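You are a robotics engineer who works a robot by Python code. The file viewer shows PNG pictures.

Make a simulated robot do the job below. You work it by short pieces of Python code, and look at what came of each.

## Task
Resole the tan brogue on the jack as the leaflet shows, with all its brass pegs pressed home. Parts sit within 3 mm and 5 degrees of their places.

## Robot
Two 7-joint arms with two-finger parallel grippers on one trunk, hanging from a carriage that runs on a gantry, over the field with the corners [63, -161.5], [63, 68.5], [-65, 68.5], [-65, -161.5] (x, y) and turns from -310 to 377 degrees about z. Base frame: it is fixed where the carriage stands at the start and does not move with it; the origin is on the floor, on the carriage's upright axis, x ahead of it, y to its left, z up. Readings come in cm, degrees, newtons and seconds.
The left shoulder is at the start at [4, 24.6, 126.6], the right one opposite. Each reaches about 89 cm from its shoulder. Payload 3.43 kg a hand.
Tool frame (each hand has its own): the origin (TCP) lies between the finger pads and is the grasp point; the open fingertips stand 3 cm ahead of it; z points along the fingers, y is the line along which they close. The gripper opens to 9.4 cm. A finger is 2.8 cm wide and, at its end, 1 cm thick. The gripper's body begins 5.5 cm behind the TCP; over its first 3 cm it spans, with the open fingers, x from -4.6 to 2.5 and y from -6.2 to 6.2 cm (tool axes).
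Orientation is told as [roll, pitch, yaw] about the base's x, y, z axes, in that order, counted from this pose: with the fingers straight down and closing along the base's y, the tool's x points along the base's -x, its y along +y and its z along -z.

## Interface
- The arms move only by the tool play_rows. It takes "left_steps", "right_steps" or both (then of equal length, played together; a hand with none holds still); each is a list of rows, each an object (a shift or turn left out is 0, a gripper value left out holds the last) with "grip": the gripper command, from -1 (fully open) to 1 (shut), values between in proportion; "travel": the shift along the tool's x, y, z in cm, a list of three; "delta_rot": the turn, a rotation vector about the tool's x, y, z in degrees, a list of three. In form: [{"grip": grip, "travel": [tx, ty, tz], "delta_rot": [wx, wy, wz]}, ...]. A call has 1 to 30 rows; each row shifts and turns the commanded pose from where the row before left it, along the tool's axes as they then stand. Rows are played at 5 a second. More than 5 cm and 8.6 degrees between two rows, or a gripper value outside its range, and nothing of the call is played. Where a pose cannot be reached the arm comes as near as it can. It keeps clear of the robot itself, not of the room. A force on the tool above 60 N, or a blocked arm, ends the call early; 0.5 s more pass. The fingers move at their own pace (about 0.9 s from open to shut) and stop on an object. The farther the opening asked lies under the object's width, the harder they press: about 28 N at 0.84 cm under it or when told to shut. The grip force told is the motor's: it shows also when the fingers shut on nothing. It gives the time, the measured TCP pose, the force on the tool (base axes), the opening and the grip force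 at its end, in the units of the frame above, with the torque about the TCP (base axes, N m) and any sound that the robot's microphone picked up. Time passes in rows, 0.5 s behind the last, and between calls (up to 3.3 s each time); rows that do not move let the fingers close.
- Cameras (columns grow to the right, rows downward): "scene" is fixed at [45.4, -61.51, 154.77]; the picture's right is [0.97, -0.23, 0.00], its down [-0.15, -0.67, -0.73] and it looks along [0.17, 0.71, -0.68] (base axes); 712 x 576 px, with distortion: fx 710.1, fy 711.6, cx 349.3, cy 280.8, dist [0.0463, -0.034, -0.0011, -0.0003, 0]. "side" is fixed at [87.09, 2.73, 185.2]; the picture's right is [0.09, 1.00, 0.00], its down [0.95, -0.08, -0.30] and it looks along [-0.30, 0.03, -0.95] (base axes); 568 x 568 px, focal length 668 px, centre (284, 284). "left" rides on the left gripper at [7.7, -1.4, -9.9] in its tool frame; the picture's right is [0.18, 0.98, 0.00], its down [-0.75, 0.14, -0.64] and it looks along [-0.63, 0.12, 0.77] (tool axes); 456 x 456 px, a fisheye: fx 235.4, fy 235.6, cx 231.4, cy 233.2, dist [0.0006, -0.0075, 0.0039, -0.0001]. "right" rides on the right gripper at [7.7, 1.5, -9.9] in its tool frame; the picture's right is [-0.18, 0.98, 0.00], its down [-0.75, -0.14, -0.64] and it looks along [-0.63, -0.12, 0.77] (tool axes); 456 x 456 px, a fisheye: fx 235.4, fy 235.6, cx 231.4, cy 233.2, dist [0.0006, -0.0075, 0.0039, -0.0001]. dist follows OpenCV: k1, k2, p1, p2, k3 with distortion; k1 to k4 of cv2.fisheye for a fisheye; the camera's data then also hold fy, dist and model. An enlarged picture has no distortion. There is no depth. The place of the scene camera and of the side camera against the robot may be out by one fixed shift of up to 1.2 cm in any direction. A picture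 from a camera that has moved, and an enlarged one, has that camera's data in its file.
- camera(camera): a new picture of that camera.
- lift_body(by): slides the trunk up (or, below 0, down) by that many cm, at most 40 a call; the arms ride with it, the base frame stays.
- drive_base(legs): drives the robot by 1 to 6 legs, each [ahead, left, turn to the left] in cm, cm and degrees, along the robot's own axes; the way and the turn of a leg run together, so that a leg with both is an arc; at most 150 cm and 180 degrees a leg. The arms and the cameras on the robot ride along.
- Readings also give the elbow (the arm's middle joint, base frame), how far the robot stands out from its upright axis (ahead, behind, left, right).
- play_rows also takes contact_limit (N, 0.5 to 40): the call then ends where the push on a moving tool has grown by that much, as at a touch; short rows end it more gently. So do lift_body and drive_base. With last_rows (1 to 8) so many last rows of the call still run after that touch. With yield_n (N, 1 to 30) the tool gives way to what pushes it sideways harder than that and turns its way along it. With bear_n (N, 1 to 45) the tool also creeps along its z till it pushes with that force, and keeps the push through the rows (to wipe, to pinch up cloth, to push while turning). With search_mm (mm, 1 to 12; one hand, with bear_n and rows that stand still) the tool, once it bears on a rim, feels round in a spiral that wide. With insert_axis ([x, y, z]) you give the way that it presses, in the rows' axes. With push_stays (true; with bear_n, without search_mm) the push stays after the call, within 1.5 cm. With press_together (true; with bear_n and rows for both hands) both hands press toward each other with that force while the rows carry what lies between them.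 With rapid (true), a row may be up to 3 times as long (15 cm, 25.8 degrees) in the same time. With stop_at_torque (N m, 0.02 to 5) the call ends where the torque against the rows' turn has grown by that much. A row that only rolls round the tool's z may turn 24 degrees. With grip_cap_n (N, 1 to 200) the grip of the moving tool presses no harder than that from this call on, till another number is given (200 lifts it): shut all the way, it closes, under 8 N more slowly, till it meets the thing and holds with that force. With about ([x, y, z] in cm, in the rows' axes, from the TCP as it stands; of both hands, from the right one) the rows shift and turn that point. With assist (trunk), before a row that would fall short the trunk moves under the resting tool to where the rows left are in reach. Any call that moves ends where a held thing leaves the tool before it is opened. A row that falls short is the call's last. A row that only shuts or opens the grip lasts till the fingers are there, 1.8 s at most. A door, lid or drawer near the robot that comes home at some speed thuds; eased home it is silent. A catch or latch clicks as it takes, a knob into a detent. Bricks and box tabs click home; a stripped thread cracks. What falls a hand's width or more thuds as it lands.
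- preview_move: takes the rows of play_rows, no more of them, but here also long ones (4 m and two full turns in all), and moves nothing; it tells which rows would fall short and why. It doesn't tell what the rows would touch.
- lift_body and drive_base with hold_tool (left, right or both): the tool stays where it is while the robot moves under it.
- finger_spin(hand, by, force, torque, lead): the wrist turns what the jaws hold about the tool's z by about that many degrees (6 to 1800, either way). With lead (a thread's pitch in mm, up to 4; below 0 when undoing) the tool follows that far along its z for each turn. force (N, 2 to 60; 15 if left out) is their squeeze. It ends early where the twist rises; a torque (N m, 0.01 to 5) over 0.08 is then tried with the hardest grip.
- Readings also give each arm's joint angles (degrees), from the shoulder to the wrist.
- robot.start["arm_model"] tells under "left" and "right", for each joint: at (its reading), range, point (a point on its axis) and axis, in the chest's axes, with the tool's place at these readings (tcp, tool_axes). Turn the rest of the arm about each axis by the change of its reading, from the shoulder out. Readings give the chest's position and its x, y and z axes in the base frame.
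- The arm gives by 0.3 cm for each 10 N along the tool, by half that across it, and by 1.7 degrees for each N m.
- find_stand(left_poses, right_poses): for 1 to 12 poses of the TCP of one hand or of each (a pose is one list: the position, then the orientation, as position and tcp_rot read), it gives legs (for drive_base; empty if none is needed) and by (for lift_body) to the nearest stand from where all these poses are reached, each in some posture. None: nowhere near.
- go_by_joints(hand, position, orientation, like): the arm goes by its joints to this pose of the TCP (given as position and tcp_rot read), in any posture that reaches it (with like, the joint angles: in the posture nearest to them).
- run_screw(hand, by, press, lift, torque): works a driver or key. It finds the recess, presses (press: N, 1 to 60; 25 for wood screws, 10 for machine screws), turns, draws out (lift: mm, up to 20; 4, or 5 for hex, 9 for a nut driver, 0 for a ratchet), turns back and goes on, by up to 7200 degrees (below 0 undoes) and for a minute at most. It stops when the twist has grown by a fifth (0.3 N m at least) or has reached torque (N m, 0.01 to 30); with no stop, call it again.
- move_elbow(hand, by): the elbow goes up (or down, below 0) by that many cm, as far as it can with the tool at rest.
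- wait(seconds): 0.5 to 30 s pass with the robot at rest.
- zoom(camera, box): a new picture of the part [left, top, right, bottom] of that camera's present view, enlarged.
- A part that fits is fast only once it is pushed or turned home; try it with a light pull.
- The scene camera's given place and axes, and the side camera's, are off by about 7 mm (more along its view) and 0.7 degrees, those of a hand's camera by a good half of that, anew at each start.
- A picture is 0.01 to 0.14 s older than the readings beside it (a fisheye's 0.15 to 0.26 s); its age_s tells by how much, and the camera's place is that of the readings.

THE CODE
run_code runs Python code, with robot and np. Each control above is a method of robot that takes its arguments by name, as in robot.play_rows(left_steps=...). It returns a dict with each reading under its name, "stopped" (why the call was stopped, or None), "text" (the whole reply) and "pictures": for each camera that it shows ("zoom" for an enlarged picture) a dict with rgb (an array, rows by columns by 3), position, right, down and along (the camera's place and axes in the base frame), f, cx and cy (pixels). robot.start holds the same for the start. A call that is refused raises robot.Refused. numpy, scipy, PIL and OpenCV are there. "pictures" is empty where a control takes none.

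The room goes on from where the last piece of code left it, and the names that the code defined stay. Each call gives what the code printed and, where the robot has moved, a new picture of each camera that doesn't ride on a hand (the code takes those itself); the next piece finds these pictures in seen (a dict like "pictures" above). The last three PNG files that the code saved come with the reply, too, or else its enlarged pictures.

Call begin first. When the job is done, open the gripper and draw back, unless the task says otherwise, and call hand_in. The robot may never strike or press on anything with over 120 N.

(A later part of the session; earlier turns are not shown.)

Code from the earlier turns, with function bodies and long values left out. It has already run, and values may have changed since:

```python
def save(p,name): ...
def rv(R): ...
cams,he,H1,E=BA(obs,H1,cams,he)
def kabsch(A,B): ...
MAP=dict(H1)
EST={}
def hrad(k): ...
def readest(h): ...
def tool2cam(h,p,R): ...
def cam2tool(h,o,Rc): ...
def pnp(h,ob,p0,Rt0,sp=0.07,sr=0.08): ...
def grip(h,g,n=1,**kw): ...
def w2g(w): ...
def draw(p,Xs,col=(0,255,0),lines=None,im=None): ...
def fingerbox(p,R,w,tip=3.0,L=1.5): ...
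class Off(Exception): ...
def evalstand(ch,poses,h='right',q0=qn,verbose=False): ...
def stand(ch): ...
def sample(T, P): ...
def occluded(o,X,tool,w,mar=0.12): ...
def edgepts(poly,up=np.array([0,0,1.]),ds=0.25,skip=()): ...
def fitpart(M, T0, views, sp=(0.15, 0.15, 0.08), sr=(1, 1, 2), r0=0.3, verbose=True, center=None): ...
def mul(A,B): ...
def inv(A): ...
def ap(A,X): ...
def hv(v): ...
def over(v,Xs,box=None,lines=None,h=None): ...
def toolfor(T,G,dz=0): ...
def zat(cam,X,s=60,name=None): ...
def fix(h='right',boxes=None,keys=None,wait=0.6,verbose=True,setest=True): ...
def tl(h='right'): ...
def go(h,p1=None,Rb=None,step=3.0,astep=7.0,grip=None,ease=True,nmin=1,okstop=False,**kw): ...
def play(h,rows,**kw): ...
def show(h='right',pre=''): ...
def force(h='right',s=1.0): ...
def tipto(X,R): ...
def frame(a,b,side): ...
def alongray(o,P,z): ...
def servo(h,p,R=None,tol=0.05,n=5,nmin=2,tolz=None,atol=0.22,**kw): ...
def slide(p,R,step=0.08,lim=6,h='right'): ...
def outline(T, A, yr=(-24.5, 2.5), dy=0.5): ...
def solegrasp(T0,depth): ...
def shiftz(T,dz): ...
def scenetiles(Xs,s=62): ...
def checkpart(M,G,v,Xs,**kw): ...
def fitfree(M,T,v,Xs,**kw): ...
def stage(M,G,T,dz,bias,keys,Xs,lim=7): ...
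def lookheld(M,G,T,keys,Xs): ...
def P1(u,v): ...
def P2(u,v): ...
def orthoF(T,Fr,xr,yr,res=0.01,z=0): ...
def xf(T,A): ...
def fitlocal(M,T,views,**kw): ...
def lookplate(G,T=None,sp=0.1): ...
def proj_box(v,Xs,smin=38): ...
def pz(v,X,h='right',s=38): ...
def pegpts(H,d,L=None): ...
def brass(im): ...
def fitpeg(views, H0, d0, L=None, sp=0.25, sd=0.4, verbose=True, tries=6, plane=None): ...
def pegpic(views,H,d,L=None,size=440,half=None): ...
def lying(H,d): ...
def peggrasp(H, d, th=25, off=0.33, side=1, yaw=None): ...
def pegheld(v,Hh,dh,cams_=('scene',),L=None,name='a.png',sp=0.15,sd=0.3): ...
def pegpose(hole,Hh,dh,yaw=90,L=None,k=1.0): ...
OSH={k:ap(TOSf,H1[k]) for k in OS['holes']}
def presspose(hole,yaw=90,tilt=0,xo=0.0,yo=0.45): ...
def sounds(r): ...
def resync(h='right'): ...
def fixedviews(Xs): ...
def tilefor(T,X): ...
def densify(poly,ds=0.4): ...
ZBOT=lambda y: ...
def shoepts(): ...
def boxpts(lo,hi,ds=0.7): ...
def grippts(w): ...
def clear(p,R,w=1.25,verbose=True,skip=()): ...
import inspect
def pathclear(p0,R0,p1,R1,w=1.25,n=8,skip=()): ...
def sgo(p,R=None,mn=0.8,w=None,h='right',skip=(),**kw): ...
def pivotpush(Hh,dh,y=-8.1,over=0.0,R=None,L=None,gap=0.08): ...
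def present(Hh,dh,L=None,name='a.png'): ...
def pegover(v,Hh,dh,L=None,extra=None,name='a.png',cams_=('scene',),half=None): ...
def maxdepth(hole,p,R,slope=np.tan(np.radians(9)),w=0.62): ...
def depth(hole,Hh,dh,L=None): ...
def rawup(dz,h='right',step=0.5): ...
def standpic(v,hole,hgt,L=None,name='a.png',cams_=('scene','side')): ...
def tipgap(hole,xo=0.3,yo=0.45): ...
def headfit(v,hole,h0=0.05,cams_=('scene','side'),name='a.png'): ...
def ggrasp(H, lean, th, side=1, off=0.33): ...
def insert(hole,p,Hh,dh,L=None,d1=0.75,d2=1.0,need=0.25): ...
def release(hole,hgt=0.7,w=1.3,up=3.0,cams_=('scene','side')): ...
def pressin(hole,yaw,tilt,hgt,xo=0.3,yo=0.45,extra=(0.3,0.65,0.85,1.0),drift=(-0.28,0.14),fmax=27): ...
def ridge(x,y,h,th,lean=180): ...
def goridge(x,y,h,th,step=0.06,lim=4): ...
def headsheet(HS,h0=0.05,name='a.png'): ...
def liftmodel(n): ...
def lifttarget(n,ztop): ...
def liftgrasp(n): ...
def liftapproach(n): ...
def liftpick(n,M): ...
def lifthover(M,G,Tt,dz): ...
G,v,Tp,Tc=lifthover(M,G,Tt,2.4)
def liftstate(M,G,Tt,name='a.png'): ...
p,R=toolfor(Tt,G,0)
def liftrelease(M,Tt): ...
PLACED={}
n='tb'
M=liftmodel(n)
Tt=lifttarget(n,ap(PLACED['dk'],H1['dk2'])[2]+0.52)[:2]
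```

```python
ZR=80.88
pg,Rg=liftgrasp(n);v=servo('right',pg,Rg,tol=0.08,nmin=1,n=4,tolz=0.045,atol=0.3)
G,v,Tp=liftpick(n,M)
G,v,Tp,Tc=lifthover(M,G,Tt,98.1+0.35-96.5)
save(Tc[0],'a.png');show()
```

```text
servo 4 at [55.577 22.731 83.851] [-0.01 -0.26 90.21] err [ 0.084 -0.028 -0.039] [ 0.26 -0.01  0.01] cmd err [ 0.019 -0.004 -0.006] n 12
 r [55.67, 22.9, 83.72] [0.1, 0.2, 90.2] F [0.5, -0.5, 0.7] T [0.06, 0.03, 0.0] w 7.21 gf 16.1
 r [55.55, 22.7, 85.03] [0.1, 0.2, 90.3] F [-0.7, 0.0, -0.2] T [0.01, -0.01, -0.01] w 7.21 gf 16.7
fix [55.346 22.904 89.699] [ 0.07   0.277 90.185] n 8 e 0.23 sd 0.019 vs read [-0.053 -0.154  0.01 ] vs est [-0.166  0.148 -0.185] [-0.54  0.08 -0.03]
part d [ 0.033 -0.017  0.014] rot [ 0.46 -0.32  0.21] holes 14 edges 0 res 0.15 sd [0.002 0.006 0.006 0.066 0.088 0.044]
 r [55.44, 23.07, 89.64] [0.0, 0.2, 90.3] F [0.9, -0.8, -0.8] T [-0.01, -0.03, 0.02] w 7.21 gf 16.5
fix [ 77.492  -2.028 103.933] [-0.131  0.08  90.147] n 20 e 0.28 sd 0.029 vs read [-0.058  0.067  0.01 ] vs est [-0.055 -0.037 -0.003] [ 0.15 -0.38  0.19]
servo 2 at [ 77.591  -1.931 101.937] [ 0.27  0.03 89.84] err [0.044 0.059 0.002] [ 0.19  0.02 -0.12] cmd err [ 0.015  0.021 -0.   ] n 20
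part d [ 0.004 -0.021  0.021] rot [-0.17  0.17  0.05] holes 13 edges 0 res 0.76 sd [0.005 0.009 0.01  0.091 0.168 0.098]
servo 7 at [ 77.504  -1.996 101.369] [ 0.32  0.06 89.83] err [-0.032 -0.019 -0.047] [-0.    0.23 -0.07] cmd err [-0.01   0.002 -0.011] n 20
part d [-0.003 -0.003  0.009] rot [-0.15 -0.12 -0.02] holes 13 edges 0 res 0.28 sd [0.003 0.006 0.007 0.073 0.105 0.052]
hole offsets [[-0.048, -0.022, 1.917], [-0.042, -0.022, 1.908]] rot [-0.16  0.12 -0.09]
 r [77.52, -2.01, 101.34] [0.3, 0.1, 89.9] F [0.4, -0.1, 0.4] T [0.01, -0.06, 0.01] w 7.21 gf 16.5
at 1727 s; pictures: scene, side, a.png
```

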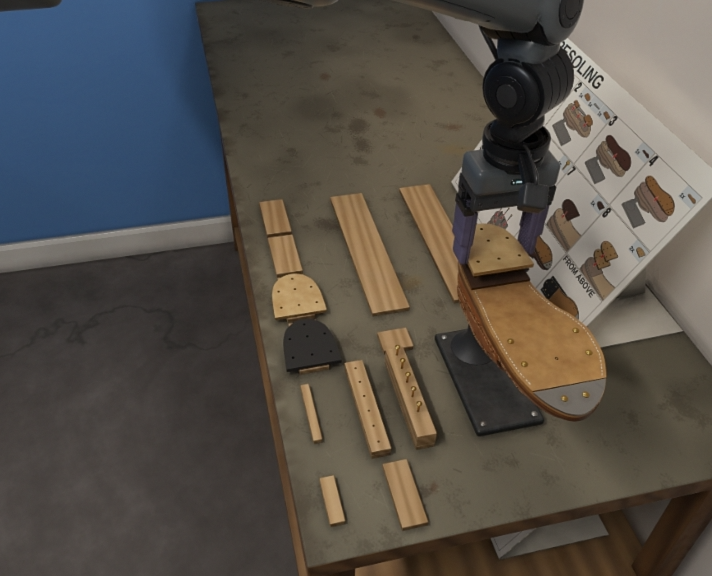

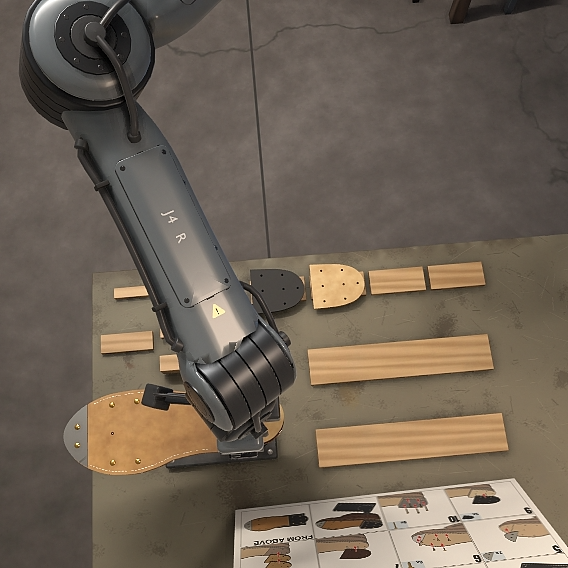

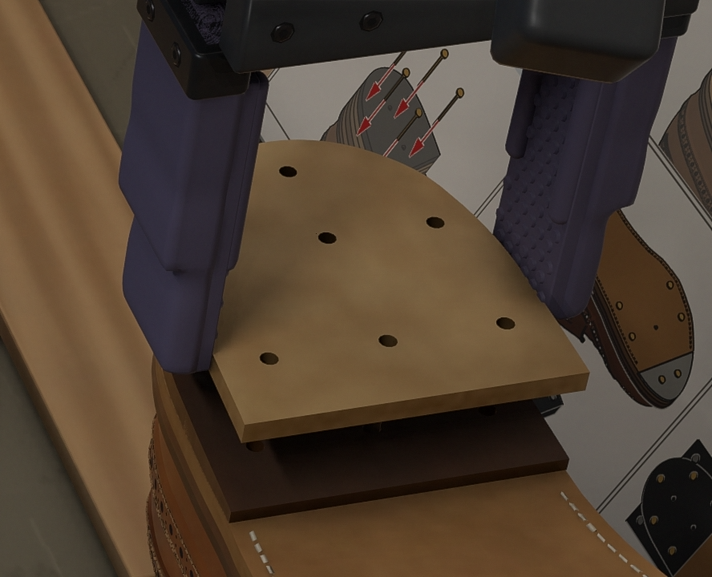

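```python
p,R=toolfor(Tt,G,0)
r,F=slide(p-[0,0,0.25],EST['right'][1],step=0.07,lim=6)
Tp,gapz=liftstate(M,G,Tt);show()
if gapz<0.1:
    PLACED[n]=liftrelease(M,Tt)
    go('right',[68,10,106],[0,0,90])
    zt=ap(PLACED['tb'],H1['tb2'])[2]
    n='ta';M=liftmodel(n);Tt=lifttarget(n,zt+(zt-96.5))[:2]
    v=liftapproach(n);zat('scene',M['c'],62,'c.png')
```

```text
slide: z left 0.00 F [-2.1  0.1  5.2] T [-0.06  0.03  0.02]
part d [-0.005 -0.004  0.015] rot [ 0.05 -0.09 -0.01] holes 10 edges 0 res 0.25 sd [0.003 0.006 0.008 0.084 0.11  0.053]
hole offsets [[0.005, -0.044, -0.027], [0.006, -0.044, -0.028]] rot [-0.01  0.11 -0.01]
 r [77.55, -2.12, 99.37] [0.3, 0.1, 89.9] F [-2.1, 0.1, 5.2] T [-0.06, 0.03, 0.02] w 7.21 gf 16.5
 r [77.54, -2.13, 99.38] [0.3, 0.1, 89.9] F [-0.5, -0.1, -0.2] T [0.03, 0.0, -0.04] w 8.72 gf 0.1
part d [-0.    -0.023 -0.037] rot [ 0.    0.01 -0.05] holes 12 edges 0 res 0.59 sd [0.003 0.006 0.008 0.093 0.127 0.07 ]
placed: offsets [[-0.002, -0.023, -0.037], [0.001, -0.023, -0.037]] rot [ 0.    0.01 -0.05] top z [96.99 96.99 96.98 96.99 96.99 96.99 96.99]
target rot [ 0.07 -0.05 -0.05] res 0.003
servo 2 at [55.543 12.98  85.063] [-0.04 -0.08 90.2 ] err [ 0.031  0.021 -0.027] [ 0.08 -0.03 -0.  ] cmd err [ 0.015  0.007 -0.012] n 12
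slide: z left 0.00 F [-0.4  0.2  0.4] T [-0.01  0.   -0.02]
servo 2 at [55.497 12.966 83.929] [-0.02 -0.09 90.2 ] err [-0.016  0.007  0.039] [ 0.09 -0.02 -0.  ] cmd err [-0.002 -0.     0.006] n 12
 r [55.45, 13.06, 83.83] [-0.1, 0.0, 90.2] F [0.4, -0.3, -0.3] T [0.03, -0.01, -0.03] w 8.72 gf 0.0
at 1757 s; pictures: scene, side, a.png, b.png, c.png
```

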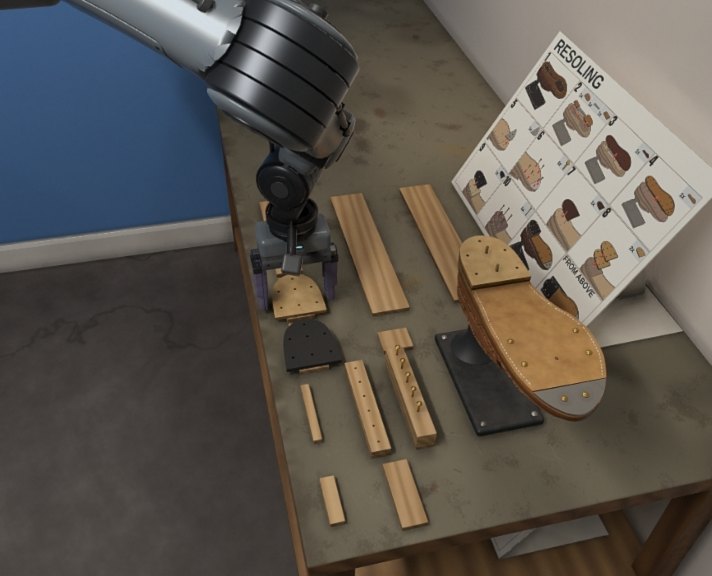

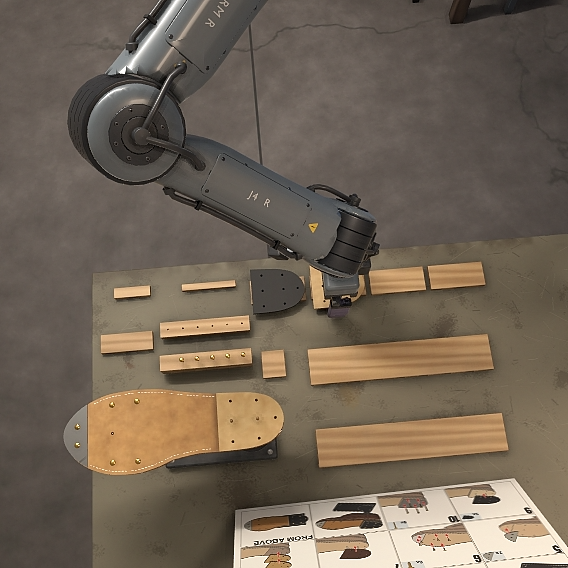

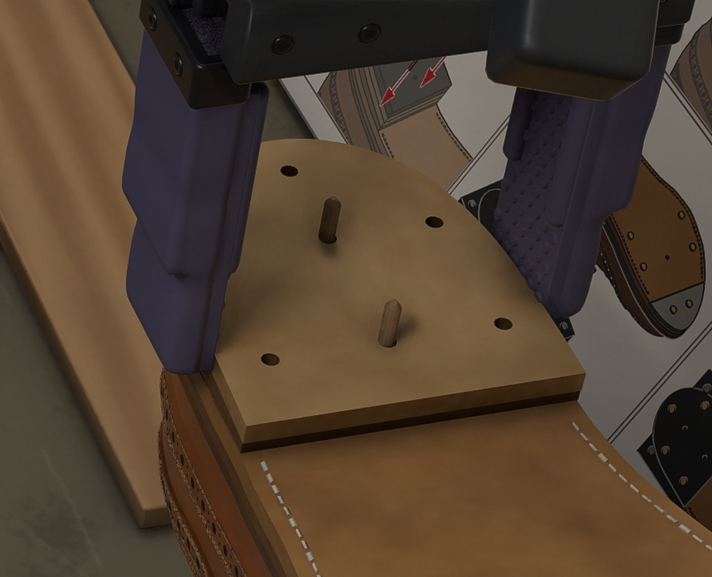

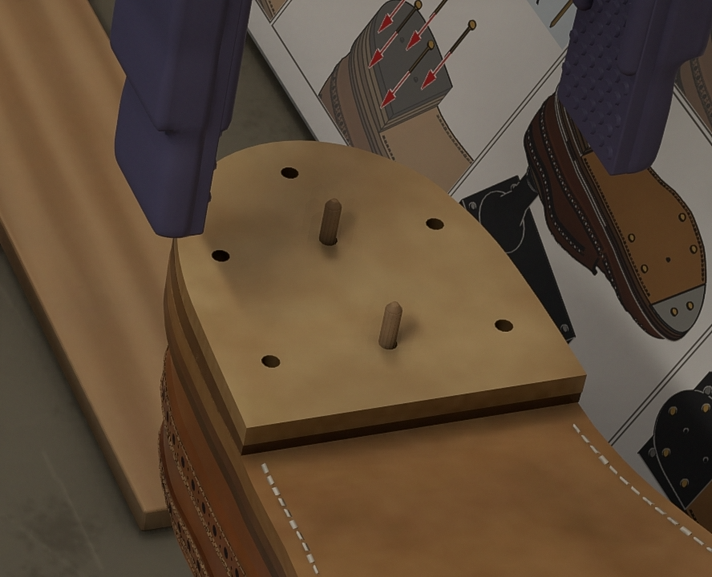

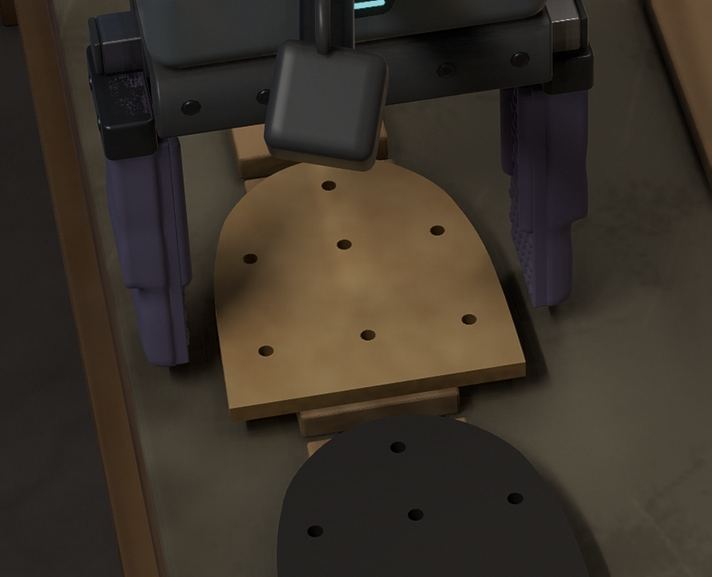

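```python
G,v,Tp=liftpick(n,M)
G,v,Tp,Tc=lifthover(M,G,Tt,98.1+0.35-96.99)
save(Tc[0],'a.png');show()
```

```text
r [55.46, 13.07, 83.82] [-0.2, 0.0, 90.2] F [-0.3, -0.1, 0.2] T [-0.01, 0.01, 0.02] w 7.21 gf 16.1
 r [55.45, 13.19, 84.87] [-0.1, 0.0, 90.2] F [0.4, -0.5, -0.3] T [-0.05, 0.0, 0.03] w 7.21 gf 16.5
fix [55.466 12.96  89.946] [-0.052 -0.054 90.225] n 8 e 0.43 sd 0.019 vs read [-0.065 -0.073  0.002] vs est [-0.045  0.     0.051] [-0.03 -0.03  0.03]
part d [-0.05   0.019  0.016] rot [ 0.    0.22 -0.29] holes 14 edges 0 res 0.22 sd [0.002 0.006 0.007 0.071 0.094 0.048]
 r [55.5, 13.03, 90.0] [-0.1, 0.0, 90.2] F [0.4, -0.2, -0.1] T [0.01, -0.02, -0.02] w 7.21 gf 16.2
fix [ 77.383  -1.899 103.824] [-0.483 -0.067 90.644] n 13 e 0.56 sd 0.031 vs read [-0.067  0.097 -0.01 ] vs est [-0.124  0.117 -0.146] [-0.08 -0.2   0.2 ]
servo 2 at [ 77.545  -2.054 101.95 ] [-0.43 -0.09 90.62] err [ 0.038 -0.038 -0.019] [-0.06 -0.15  0.17] cmd err [ 0.012 -0.01  -0.006] n 13
part d [-0.005 -0.024  0.041] rot [-0.27 -0.08  0.02] holes 13 edges 0 res 0.4 sd [0.003 0.006 0.007 0.091 0.101 0.049]
servo 7 at [ 77.607  -2.022 101.559] [ 0.05 -0.15 90.57] err [ 0.092 -0.018  0.13 ] [-0.28  0.25  0.15] cmd err [ 0.009 -0.002  0.022] n 13
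part d [ 0.004  0.007 -0.028] rot [-0.04  0.06  0.01] holes 13 edges 0 res 0.34 sd [0.003 0.006 0.007 0.074 0.107 0.054]
hole offsets [[0.09, -0.024, 1.572], [0.081, -0.024, 1.553]] rot [-0.32  0.32  0.15]
 r [77.66, -2.05, 101.59] [0.0, -0.2, 90.6] F [0.0, -0.6, -0.4] T [0.01, -0.01, -0.01] w 7.21 gf 16.8
at 1784 s; pictures: scene, side, a.png
```

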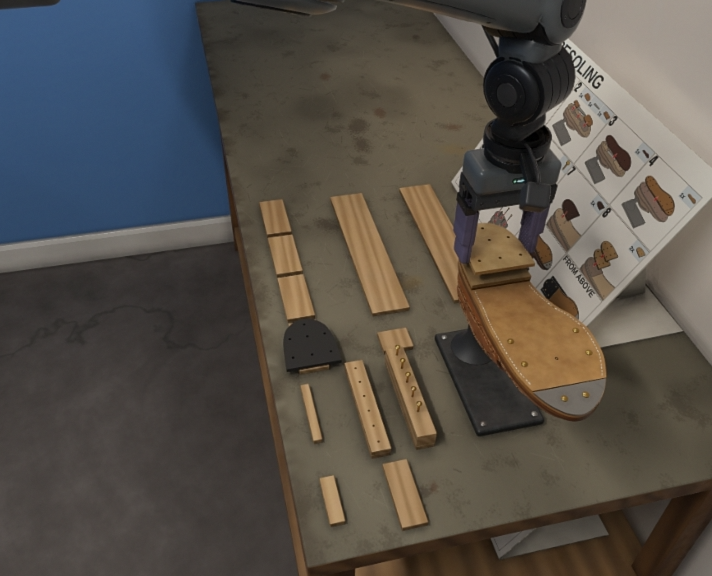

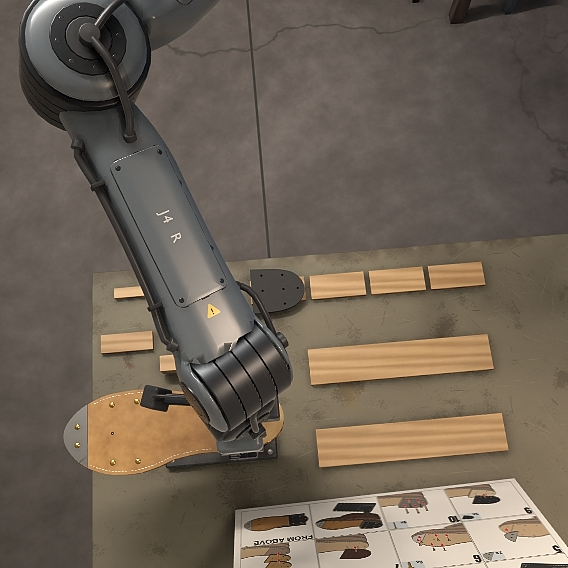

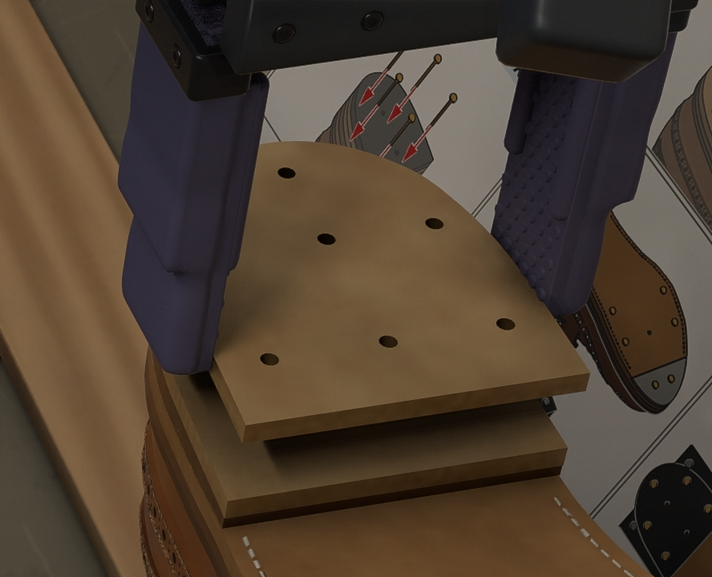

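```python
p,R=toolfor(Tt,G,0)
r,F=slide(p-[0,0,0.2],EST['right'][1],step=0.07,lim=6)
Tp,gapz=liftstate(M,G,Tt);show()
if gapz<0.1:
    PLACED[n]=liftrelease(M,Tt)
    go('right',[68,10,106],[0,0,90])
    zt=ap(PLACED['ta'],H1['ta2'])[2]
    n='bk';M=liftmodel(n);Tt=lifttarget(n,zt+0.6)[:2]
    pg,Rg=liftgrasp(n);clear(pg,Rg,8.7,skip=('lifts',))
    v=liftapproach(n);zat('scene',M['c'],62,'c.png')
```

```text
STOPPED stopped in row 10 (right hand): the force on the tool changed by as much as was asked; the comm
slide: z left 1.18 F [-2.9  0.2  1.5] T [ 0.    0.06 -0.03]
part d [ 0.002  0.    -0.007] rot [0.31 0.08 0.01] holes 13 edges 0 res 0.39 sd [0.003 0.006 0.007 0.077 0.109 0.054]
hole offsets [[0.03, -0.05, 0.989], [0.025, -0.05, 0.992]] rot [0.05 0.48 0.08]
 r [77.59, -2.2, 100.96] [0.2, -0.2, 90.6] F [-2.9, 0.2, 1.5] T [0.0, 0.06, -0.03] w 7.21 gf 16.5
at 1788 s; pictures: scene, side, a.png
```

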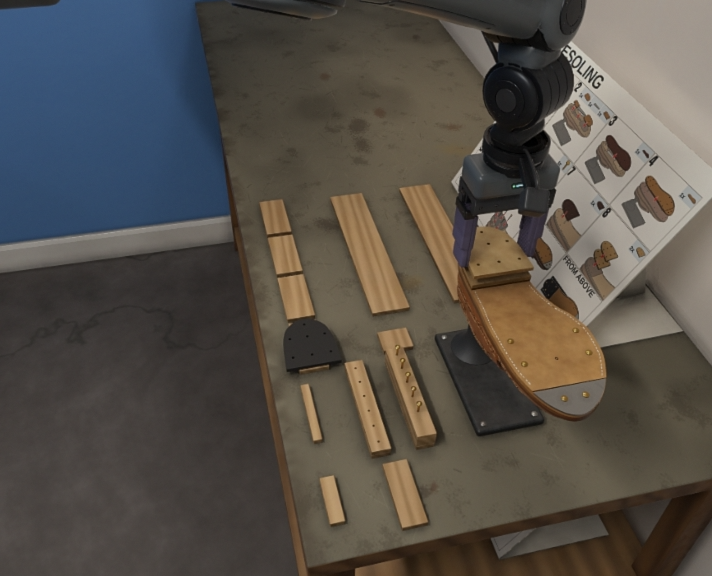

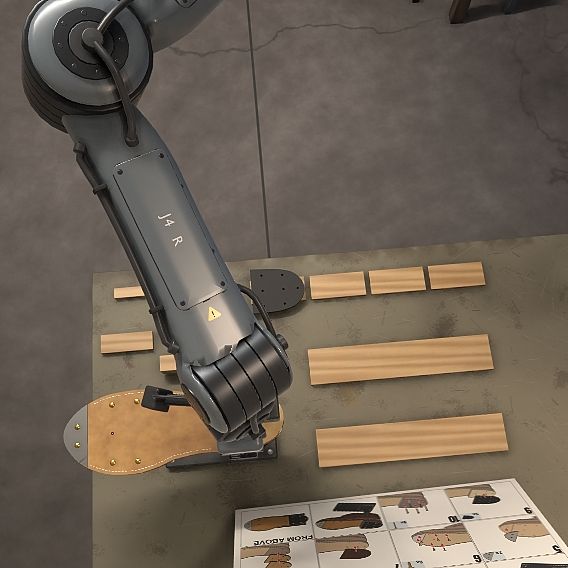

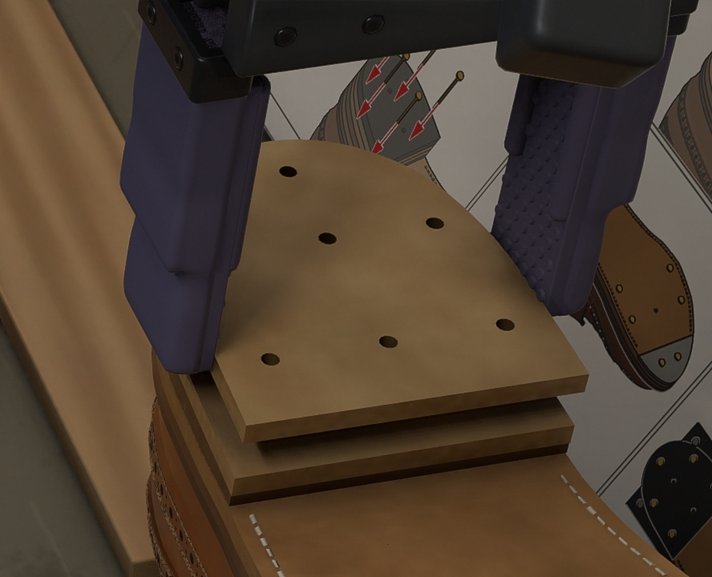

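```python
p0=EST['right'][0];go('right',p0+[-0.06,0.01,0.03],step=0.05);print(force())
r,F=slide([p0[0]-0.06,p0[1]+0.01,p[2]-0.2],EST['right'][1],step=0.06,lim=6)
Tp,gapz=liftstate(M,G,Tt);show()
if gapz<0.1:
    PLACED[n]=liftrelease(M,Tt)
    go('right',[68,10,106],[0,0,90])
    zt=ap(PLACED['ta'],H1['ta2'])[2]
    n='bk';M=liftmodel(n);Tt=lifttarget(n,zt+0.6)[:2]
    pg,Rg=liftgrasp(n);clear(pg,Rg,8.7,skip=('lifts',))
    v=liftapproach(n);zat('scene',M['c'],62,'c.png')
```

```text
(array([0.4, 0. , 0.2]), array([ 0.04, -0.01,  0.01]))
STOPPED stopped in row 21 (right hand): the force on the tool changed by as much as was asked; the comm
slide: z left 0.17 F [-1.4 -0.3  1.1] T [-0.03 -0.02 -0.02]
part d [-0.009 -0.001  0.01 ] rot [ 0.1  -0.12 -0.03] holes 10 edges 0 res 0.54 sd [0.006 0.009 0.012 0.107 0.116 0.061]
hole offsets [[0.008, -0.044, 0.04], [0.003, -0.044, 0.028]] rot [-0.2   0.16  0.08]
 r [77.63, -2.08, 99.93] [0.0, -0.2, 90.6] F [-1.4, -0.3, 1.1] T [-0.03, -0.02, -0.02] w 7.21 gf 16.3
 r [77.52, -2.03, 99.99] [0.0, -0.3, 90.6] F [-0.4, -0.5, -0.7] T [-0.01, 0.0, 0.04] w 8.74 gf 0.1
part d [-0.03  -0.049  0.032] rot [-0.12  0.02 -0.24] holes 11 edges 0 res 0.42 sd [0.004 0.006 0.007 0.102 0.099 0.055]
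placed: offsets [[-0.037, -0.049, 0.036], [-0.022, -0.049, 0.029]] rot [-0.12  0.02 -0.24] top z [97.51 97.5  97.5  97.49 97.49 97.5  97.5 ]
target rot [-0.   -0.04 -0.05] res 0.003
   [('finger-blk', 2.81), ('finger-r_tp', 4.33), ('finger-blk2', 4.55), ('finger-r_sk', 5.06)]
servo 3 at [55.594  3.064 85.202] [-0.03 -0.15 90.09] err [ 0.062 -0.095  0.112] [ 0.15 -0.03 -0.11] cmd err [ 0.02  -0.032  0.033] n 12
slide: z left 0.00 F [-1.   0.6 -0.5] T [ 0.01  0.   -0.04]
servo 1 at [55.609  3.138 83.842] [-0.03 -0.16 90.1 ] err [ 0.077 -0.02  -0.048] [ 0.16 -0.03 -0.1 ] cmd err [ 0.026 -0.01  -0.009] n 11
 r [55.66, 3.1, 83.85] [0.0, -0.2, 90.1] F [0.2, -0.3, 0.1] T [0.01, -0.01, 0.01] w 8.74 gf 0.0
at 1818 s; pictures: scene, side, a.png, b.png, c.png
```

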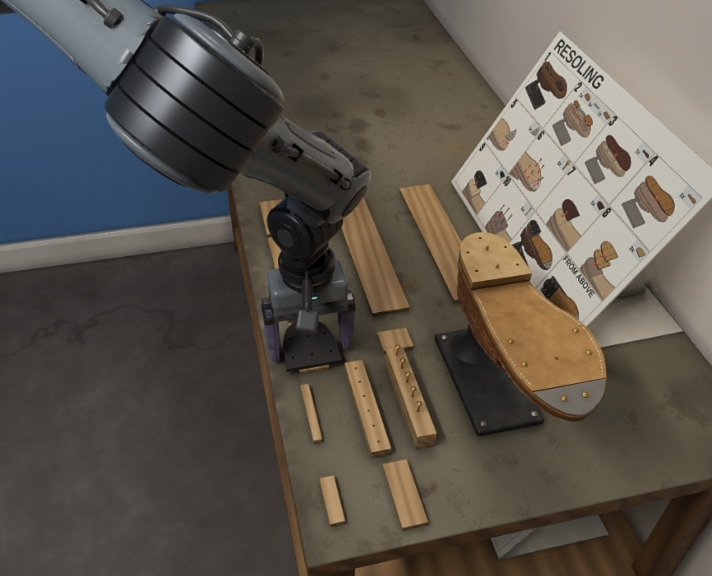

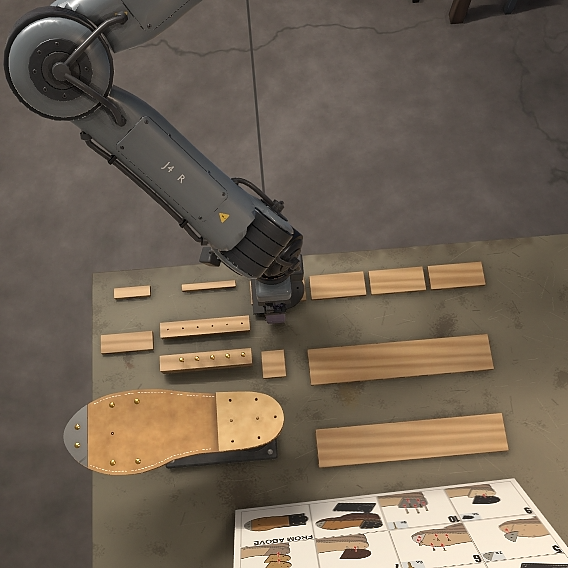

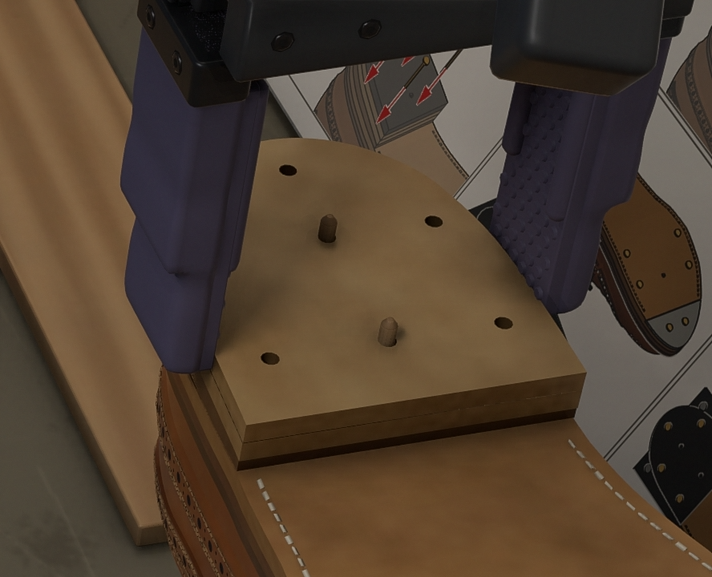

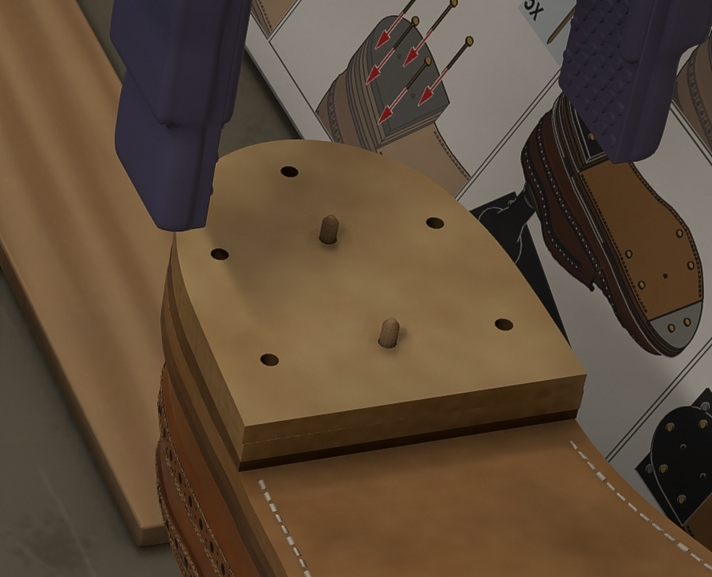

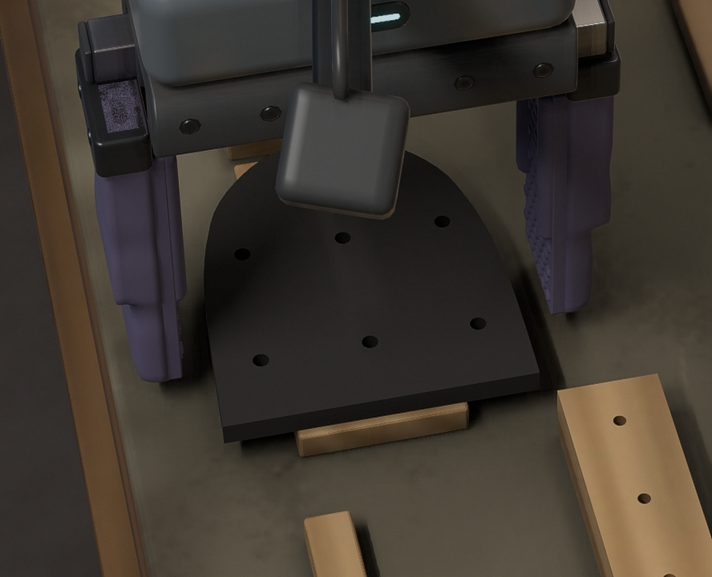

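```python
G,v,Tp=liftpick(n,M)
Tt=(Tt[0],Tt[1]+[-0.01,-0.02,0])
G,v,Tp,Tc=lifthover(M,G,Tt,98.1+0.35-97.5)
save(Tc[0],'a.png');show()
```

```text
r [55.66, 3.09, 83.84] [0.0, -0.3, 90.1] F [-0.4, -0.4, -0.8] T [-0.02, -0.04, 0.03] w 7.24 gf 16.5
 r [55.62, 3.35, 85.02] [0.0, -0.2, 90.1] F [0.5, 0.7, -0.8] T [-0.01, -0.02, -0.04] w 7.24 gf 16.5
fix [55.645  3.213 89.787] [-0.032 -0.131 90.086] n 5 e 0.29 sd 0.022 vs read [-0.118 -0.022 -0.012] vs est [ 0.088  0.065 -0.093] [-0.03  0.   -0.01]
part d [0.022 0.02  0.028] rot [-0.23 -0.54  0.15] holes 11 edges 0 res 0.33 sd [0.003 0.011 0.012 0.087 0.109 0.059]
 r [55.81, 3.31, 89.82] [0.0, -0.2, 90.1] F [0.0, 0.2, 0.2] T [-0.01, 0.01, 0.02] w 7.24 gf 16.6
fix [ 77.382  -2.033 103.949] [ 0.184 -0.238 90.092] n 6 e 0.28 sd 0.037 vs read [ 0.007  0.068 -0.003] vs est [-0.168  0.036  0.056] [-0.15 -0.28  0.2 ]
servo 3 at [ 77.563  -1.981 101.988] [ 0.52 -0.29 89.77] err [0.012 0.089 0.095] [-0.1   0.05 -0.12] cmd err [0.005 0.023 0.028] n 6
part d [ 0.014  0.008 -0.037] rot [0.2  0.21 0.15] holes 12 edges 0 res 0.77 sd [0.005 0.011 0.012 0.099 0.124 0.074]
servo 7 at [ 77.534  -2.017 101.476] [ 0.05 -0.21 89.77] err [0.007 0.052 0.046] [ 0.03 -0.2   0.02] cmd err [0.001 0.009 0.002] n 6
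part d [-0.012 -0.018  0.036] rot [-0.32 -0.16 -0.13] holes 13 edges 0 res 0.32 sd [0.003 0.006 0.007 0.072 0.102 0.052]
hole offsets [[0.0, 0.035, 1.041], [0.007, 0.035, 1.023]] rot [-0.29 -0.36 -0.11]
 r [77.5, -2.1, 101.38] [0.0, -0.2, 89.8] F [0.2, 1.0, -0.5] T [0.0, -0.05, 0.0] w 7.24 gf 15.8
at 1846 s; pictures: scene, side, a.png
```

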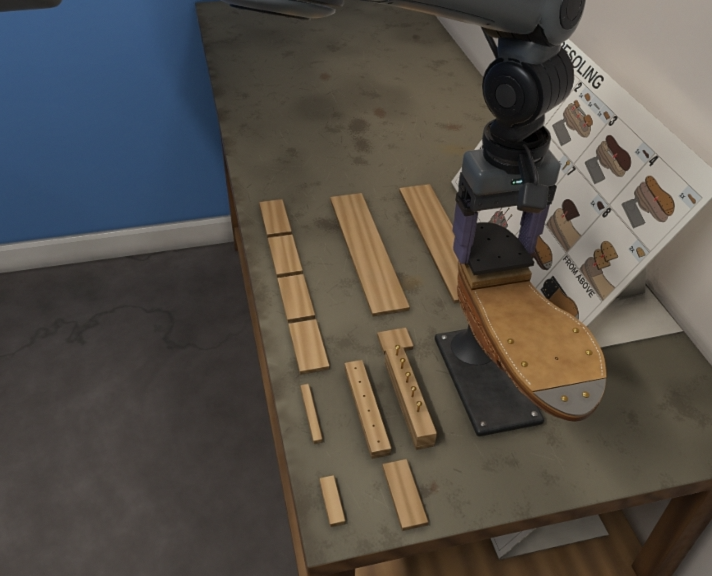

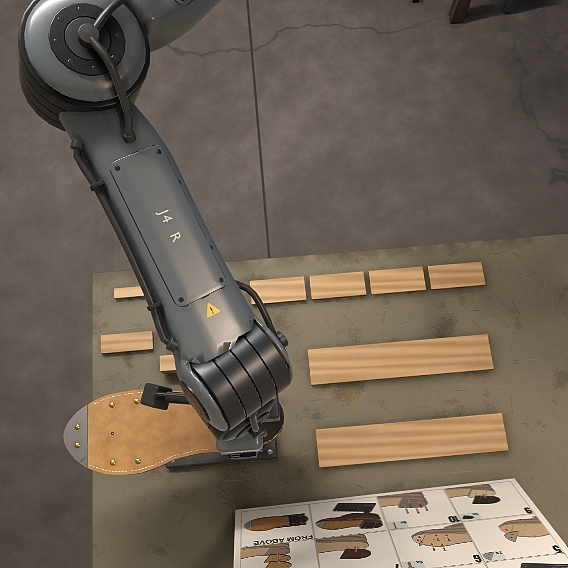

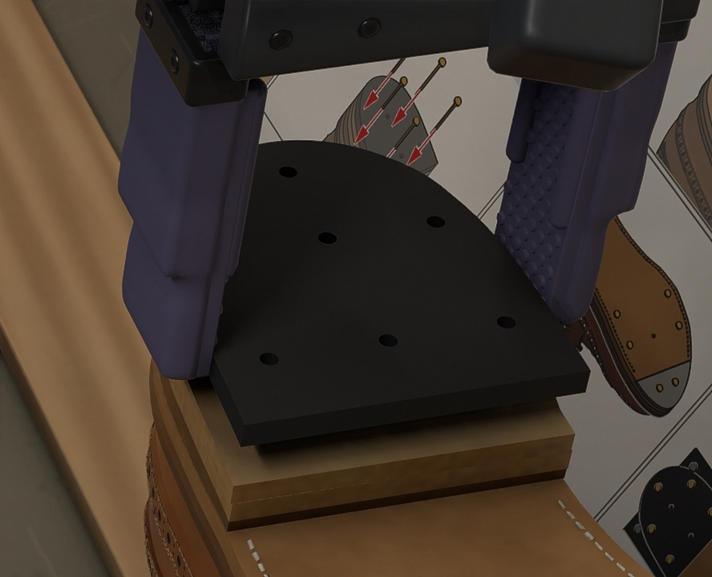

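```python
p,R=toolfor(Tt,G,0)
r,F=slide(p-[0,0,0.25],EST['right'][1],step=0.06,lim=6)
Tp,gapz=liftstate(M,G,Tt);show()
if gapz<0.1:
    PLACED[n]=liftrelease(M,Tt)
```

```text
STOPPED stopped in row 21 (right hand): the force on the tool changed by as much as was asked; the comm
slide: z left 0.22 F [-1.1  0.3 -0.7] T [ 0.01  0.08 -0.02]
part d [-0.016 -0.015  0.043] rot [-0.02 -0.23 -0.14] holes 9 edges 0 res 0.27 sd [0.003 0.006 0.007 0.082 0.103 0.052]
hole offsets [[0.022, 0.035, -0.029], [0.031, 0.035, -0.029]] rot [-0.01 -0.21 -0.16]
 r [77.6, -2.04, 100.43] [0.2, -0.1, 89.7] F [-1.1, 0.3, -0.7] T [0.01, 0.08, -0.02] w 7.24 gf 16.7
 r [77.54, -2.14, 100.52] [0.2, -0.1, 89.7] F [-0.2, -0.6, 0.1] T [0.02, -0.01, 0.0] w 8.73 gf 0.0
part d [ 0.036  0.057 -0.061] rot [ 0.1   0.05 -0.06] holes 9 edges 0 res 0.64 sd [0.005 0.007 0.009 0.101 0.12  0.076]
placed: offsets [[0.034, 0.057, -0.064], [0.038, 0.057, -0.058]] rot [ 0.1   0.05 -0.06] top z [98.04 98.05 98.04 98.04 98.05 98.04 98.04]
at 1857 s; pictures: scene, side, a.png, b.png
```

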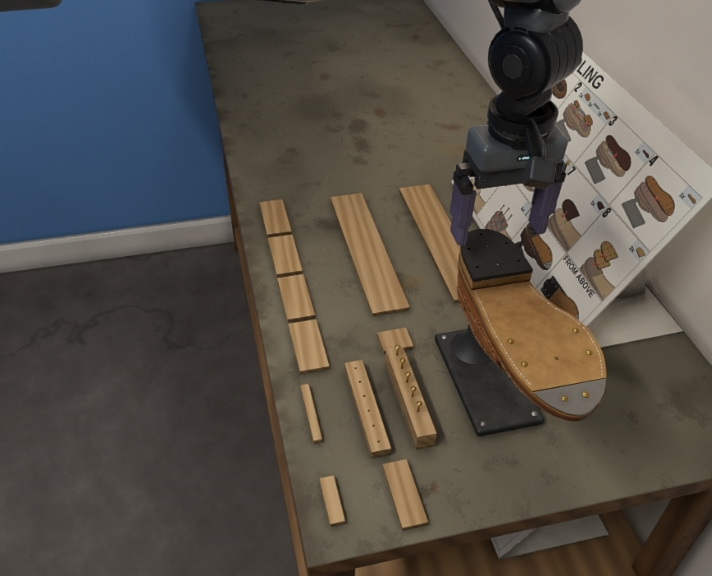

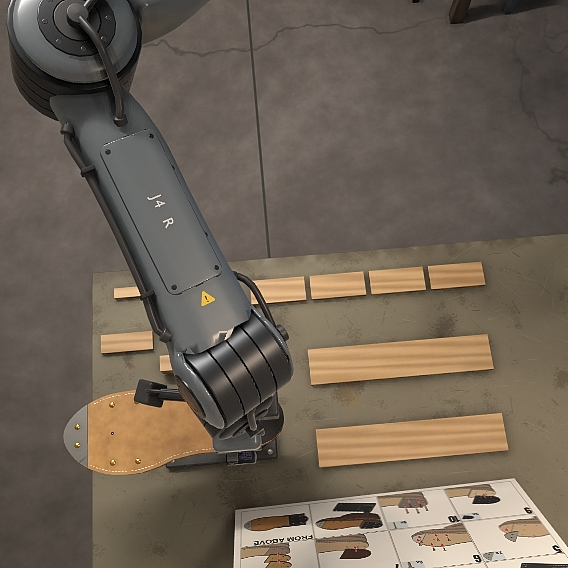

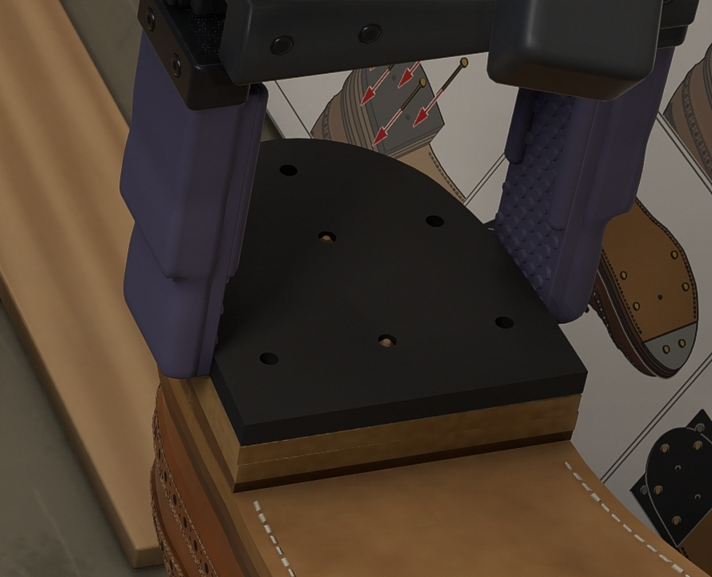

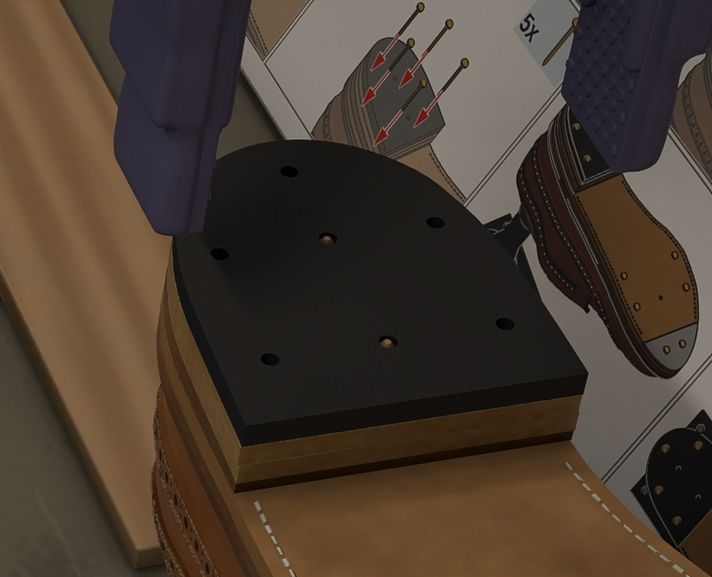

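```python
go('right',[70,14,106],[0,0,90]);go('right',[64,26,104],[0,0,90]);show()
Xc=ap(PLACED['bk'],M['c']);Tsc=[zat('scene',Xc,62)];Tsd=[zat('side',Xc,48)]
PLACED['bk']=fitpart(M,PLACED['bk'],[(Tsc,None,0),(Tsd,None,0)],sr=(1,1,2))
HH={i:ap(PLACED['bk'],H1['bk%d'%i]) for i in range(7)}
ref=dict(zip(range(7),('os7','os8','os9','os10','os11','os12','os13')))
for i in HH: print(i,HH[i],(HH[i]-OSH[ref[i]]).round(2))
LP=[]
ims=[]
for i in range(5):
    H0=np.array([66.3,-11.6+2.35*i,84.3]);vs=[zat('scene',H0,45),zat('side',H0,45)]
    ims.append(pegpic(vs,H0,np.array([0,0,-1.]),L=1.8,size=300,half=1.5))
save(np.vstack([np.hstack([im[:,:300] for im in ims]),np.hstack([im[:,300:] for im in ims])]),'a.png')
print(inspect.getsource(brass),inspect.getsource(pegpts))
```

```text
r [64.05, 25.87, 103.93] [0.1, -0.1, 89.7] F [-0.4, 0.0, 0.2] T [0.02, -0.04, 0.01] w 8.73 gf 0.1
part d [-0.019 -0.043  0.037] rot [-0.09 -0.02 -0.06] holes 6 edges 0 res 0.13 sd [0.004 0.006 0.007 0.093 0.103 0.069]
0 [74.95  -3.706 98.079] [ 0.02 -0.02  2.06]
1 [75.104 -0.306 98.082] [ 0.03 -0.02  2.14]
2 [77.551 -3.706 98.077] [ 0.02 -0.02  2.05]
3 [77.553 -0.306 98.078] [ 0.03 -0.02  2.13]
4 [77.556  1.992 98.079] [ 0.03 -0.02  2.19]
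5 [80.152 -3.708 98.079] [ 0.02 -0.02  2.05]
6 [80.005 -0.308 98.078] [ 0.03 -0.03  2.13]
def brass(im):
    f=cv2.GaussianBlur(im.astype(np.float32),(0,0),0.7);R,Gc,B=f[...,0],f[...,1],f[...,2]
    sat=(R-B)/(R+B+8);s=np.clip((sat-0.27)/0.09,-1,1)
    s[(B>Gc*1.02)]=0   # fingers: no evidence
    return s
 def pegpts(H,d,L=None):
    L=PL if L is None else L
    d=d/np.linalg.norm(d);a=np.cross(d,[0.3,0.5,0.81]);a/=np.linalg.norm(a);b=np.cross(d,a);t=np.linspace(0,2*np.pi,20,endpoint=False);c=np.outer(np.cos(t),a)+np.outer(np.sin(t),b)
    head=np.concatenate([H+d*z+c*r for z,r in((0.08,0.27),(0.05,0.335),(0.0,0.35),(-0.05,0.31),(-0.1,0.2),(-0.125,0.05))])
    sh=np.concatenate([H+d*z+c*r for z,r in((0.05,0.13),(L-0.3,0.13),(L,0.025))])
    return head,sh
at 1861 s; pictures: scene, side, a.png
```

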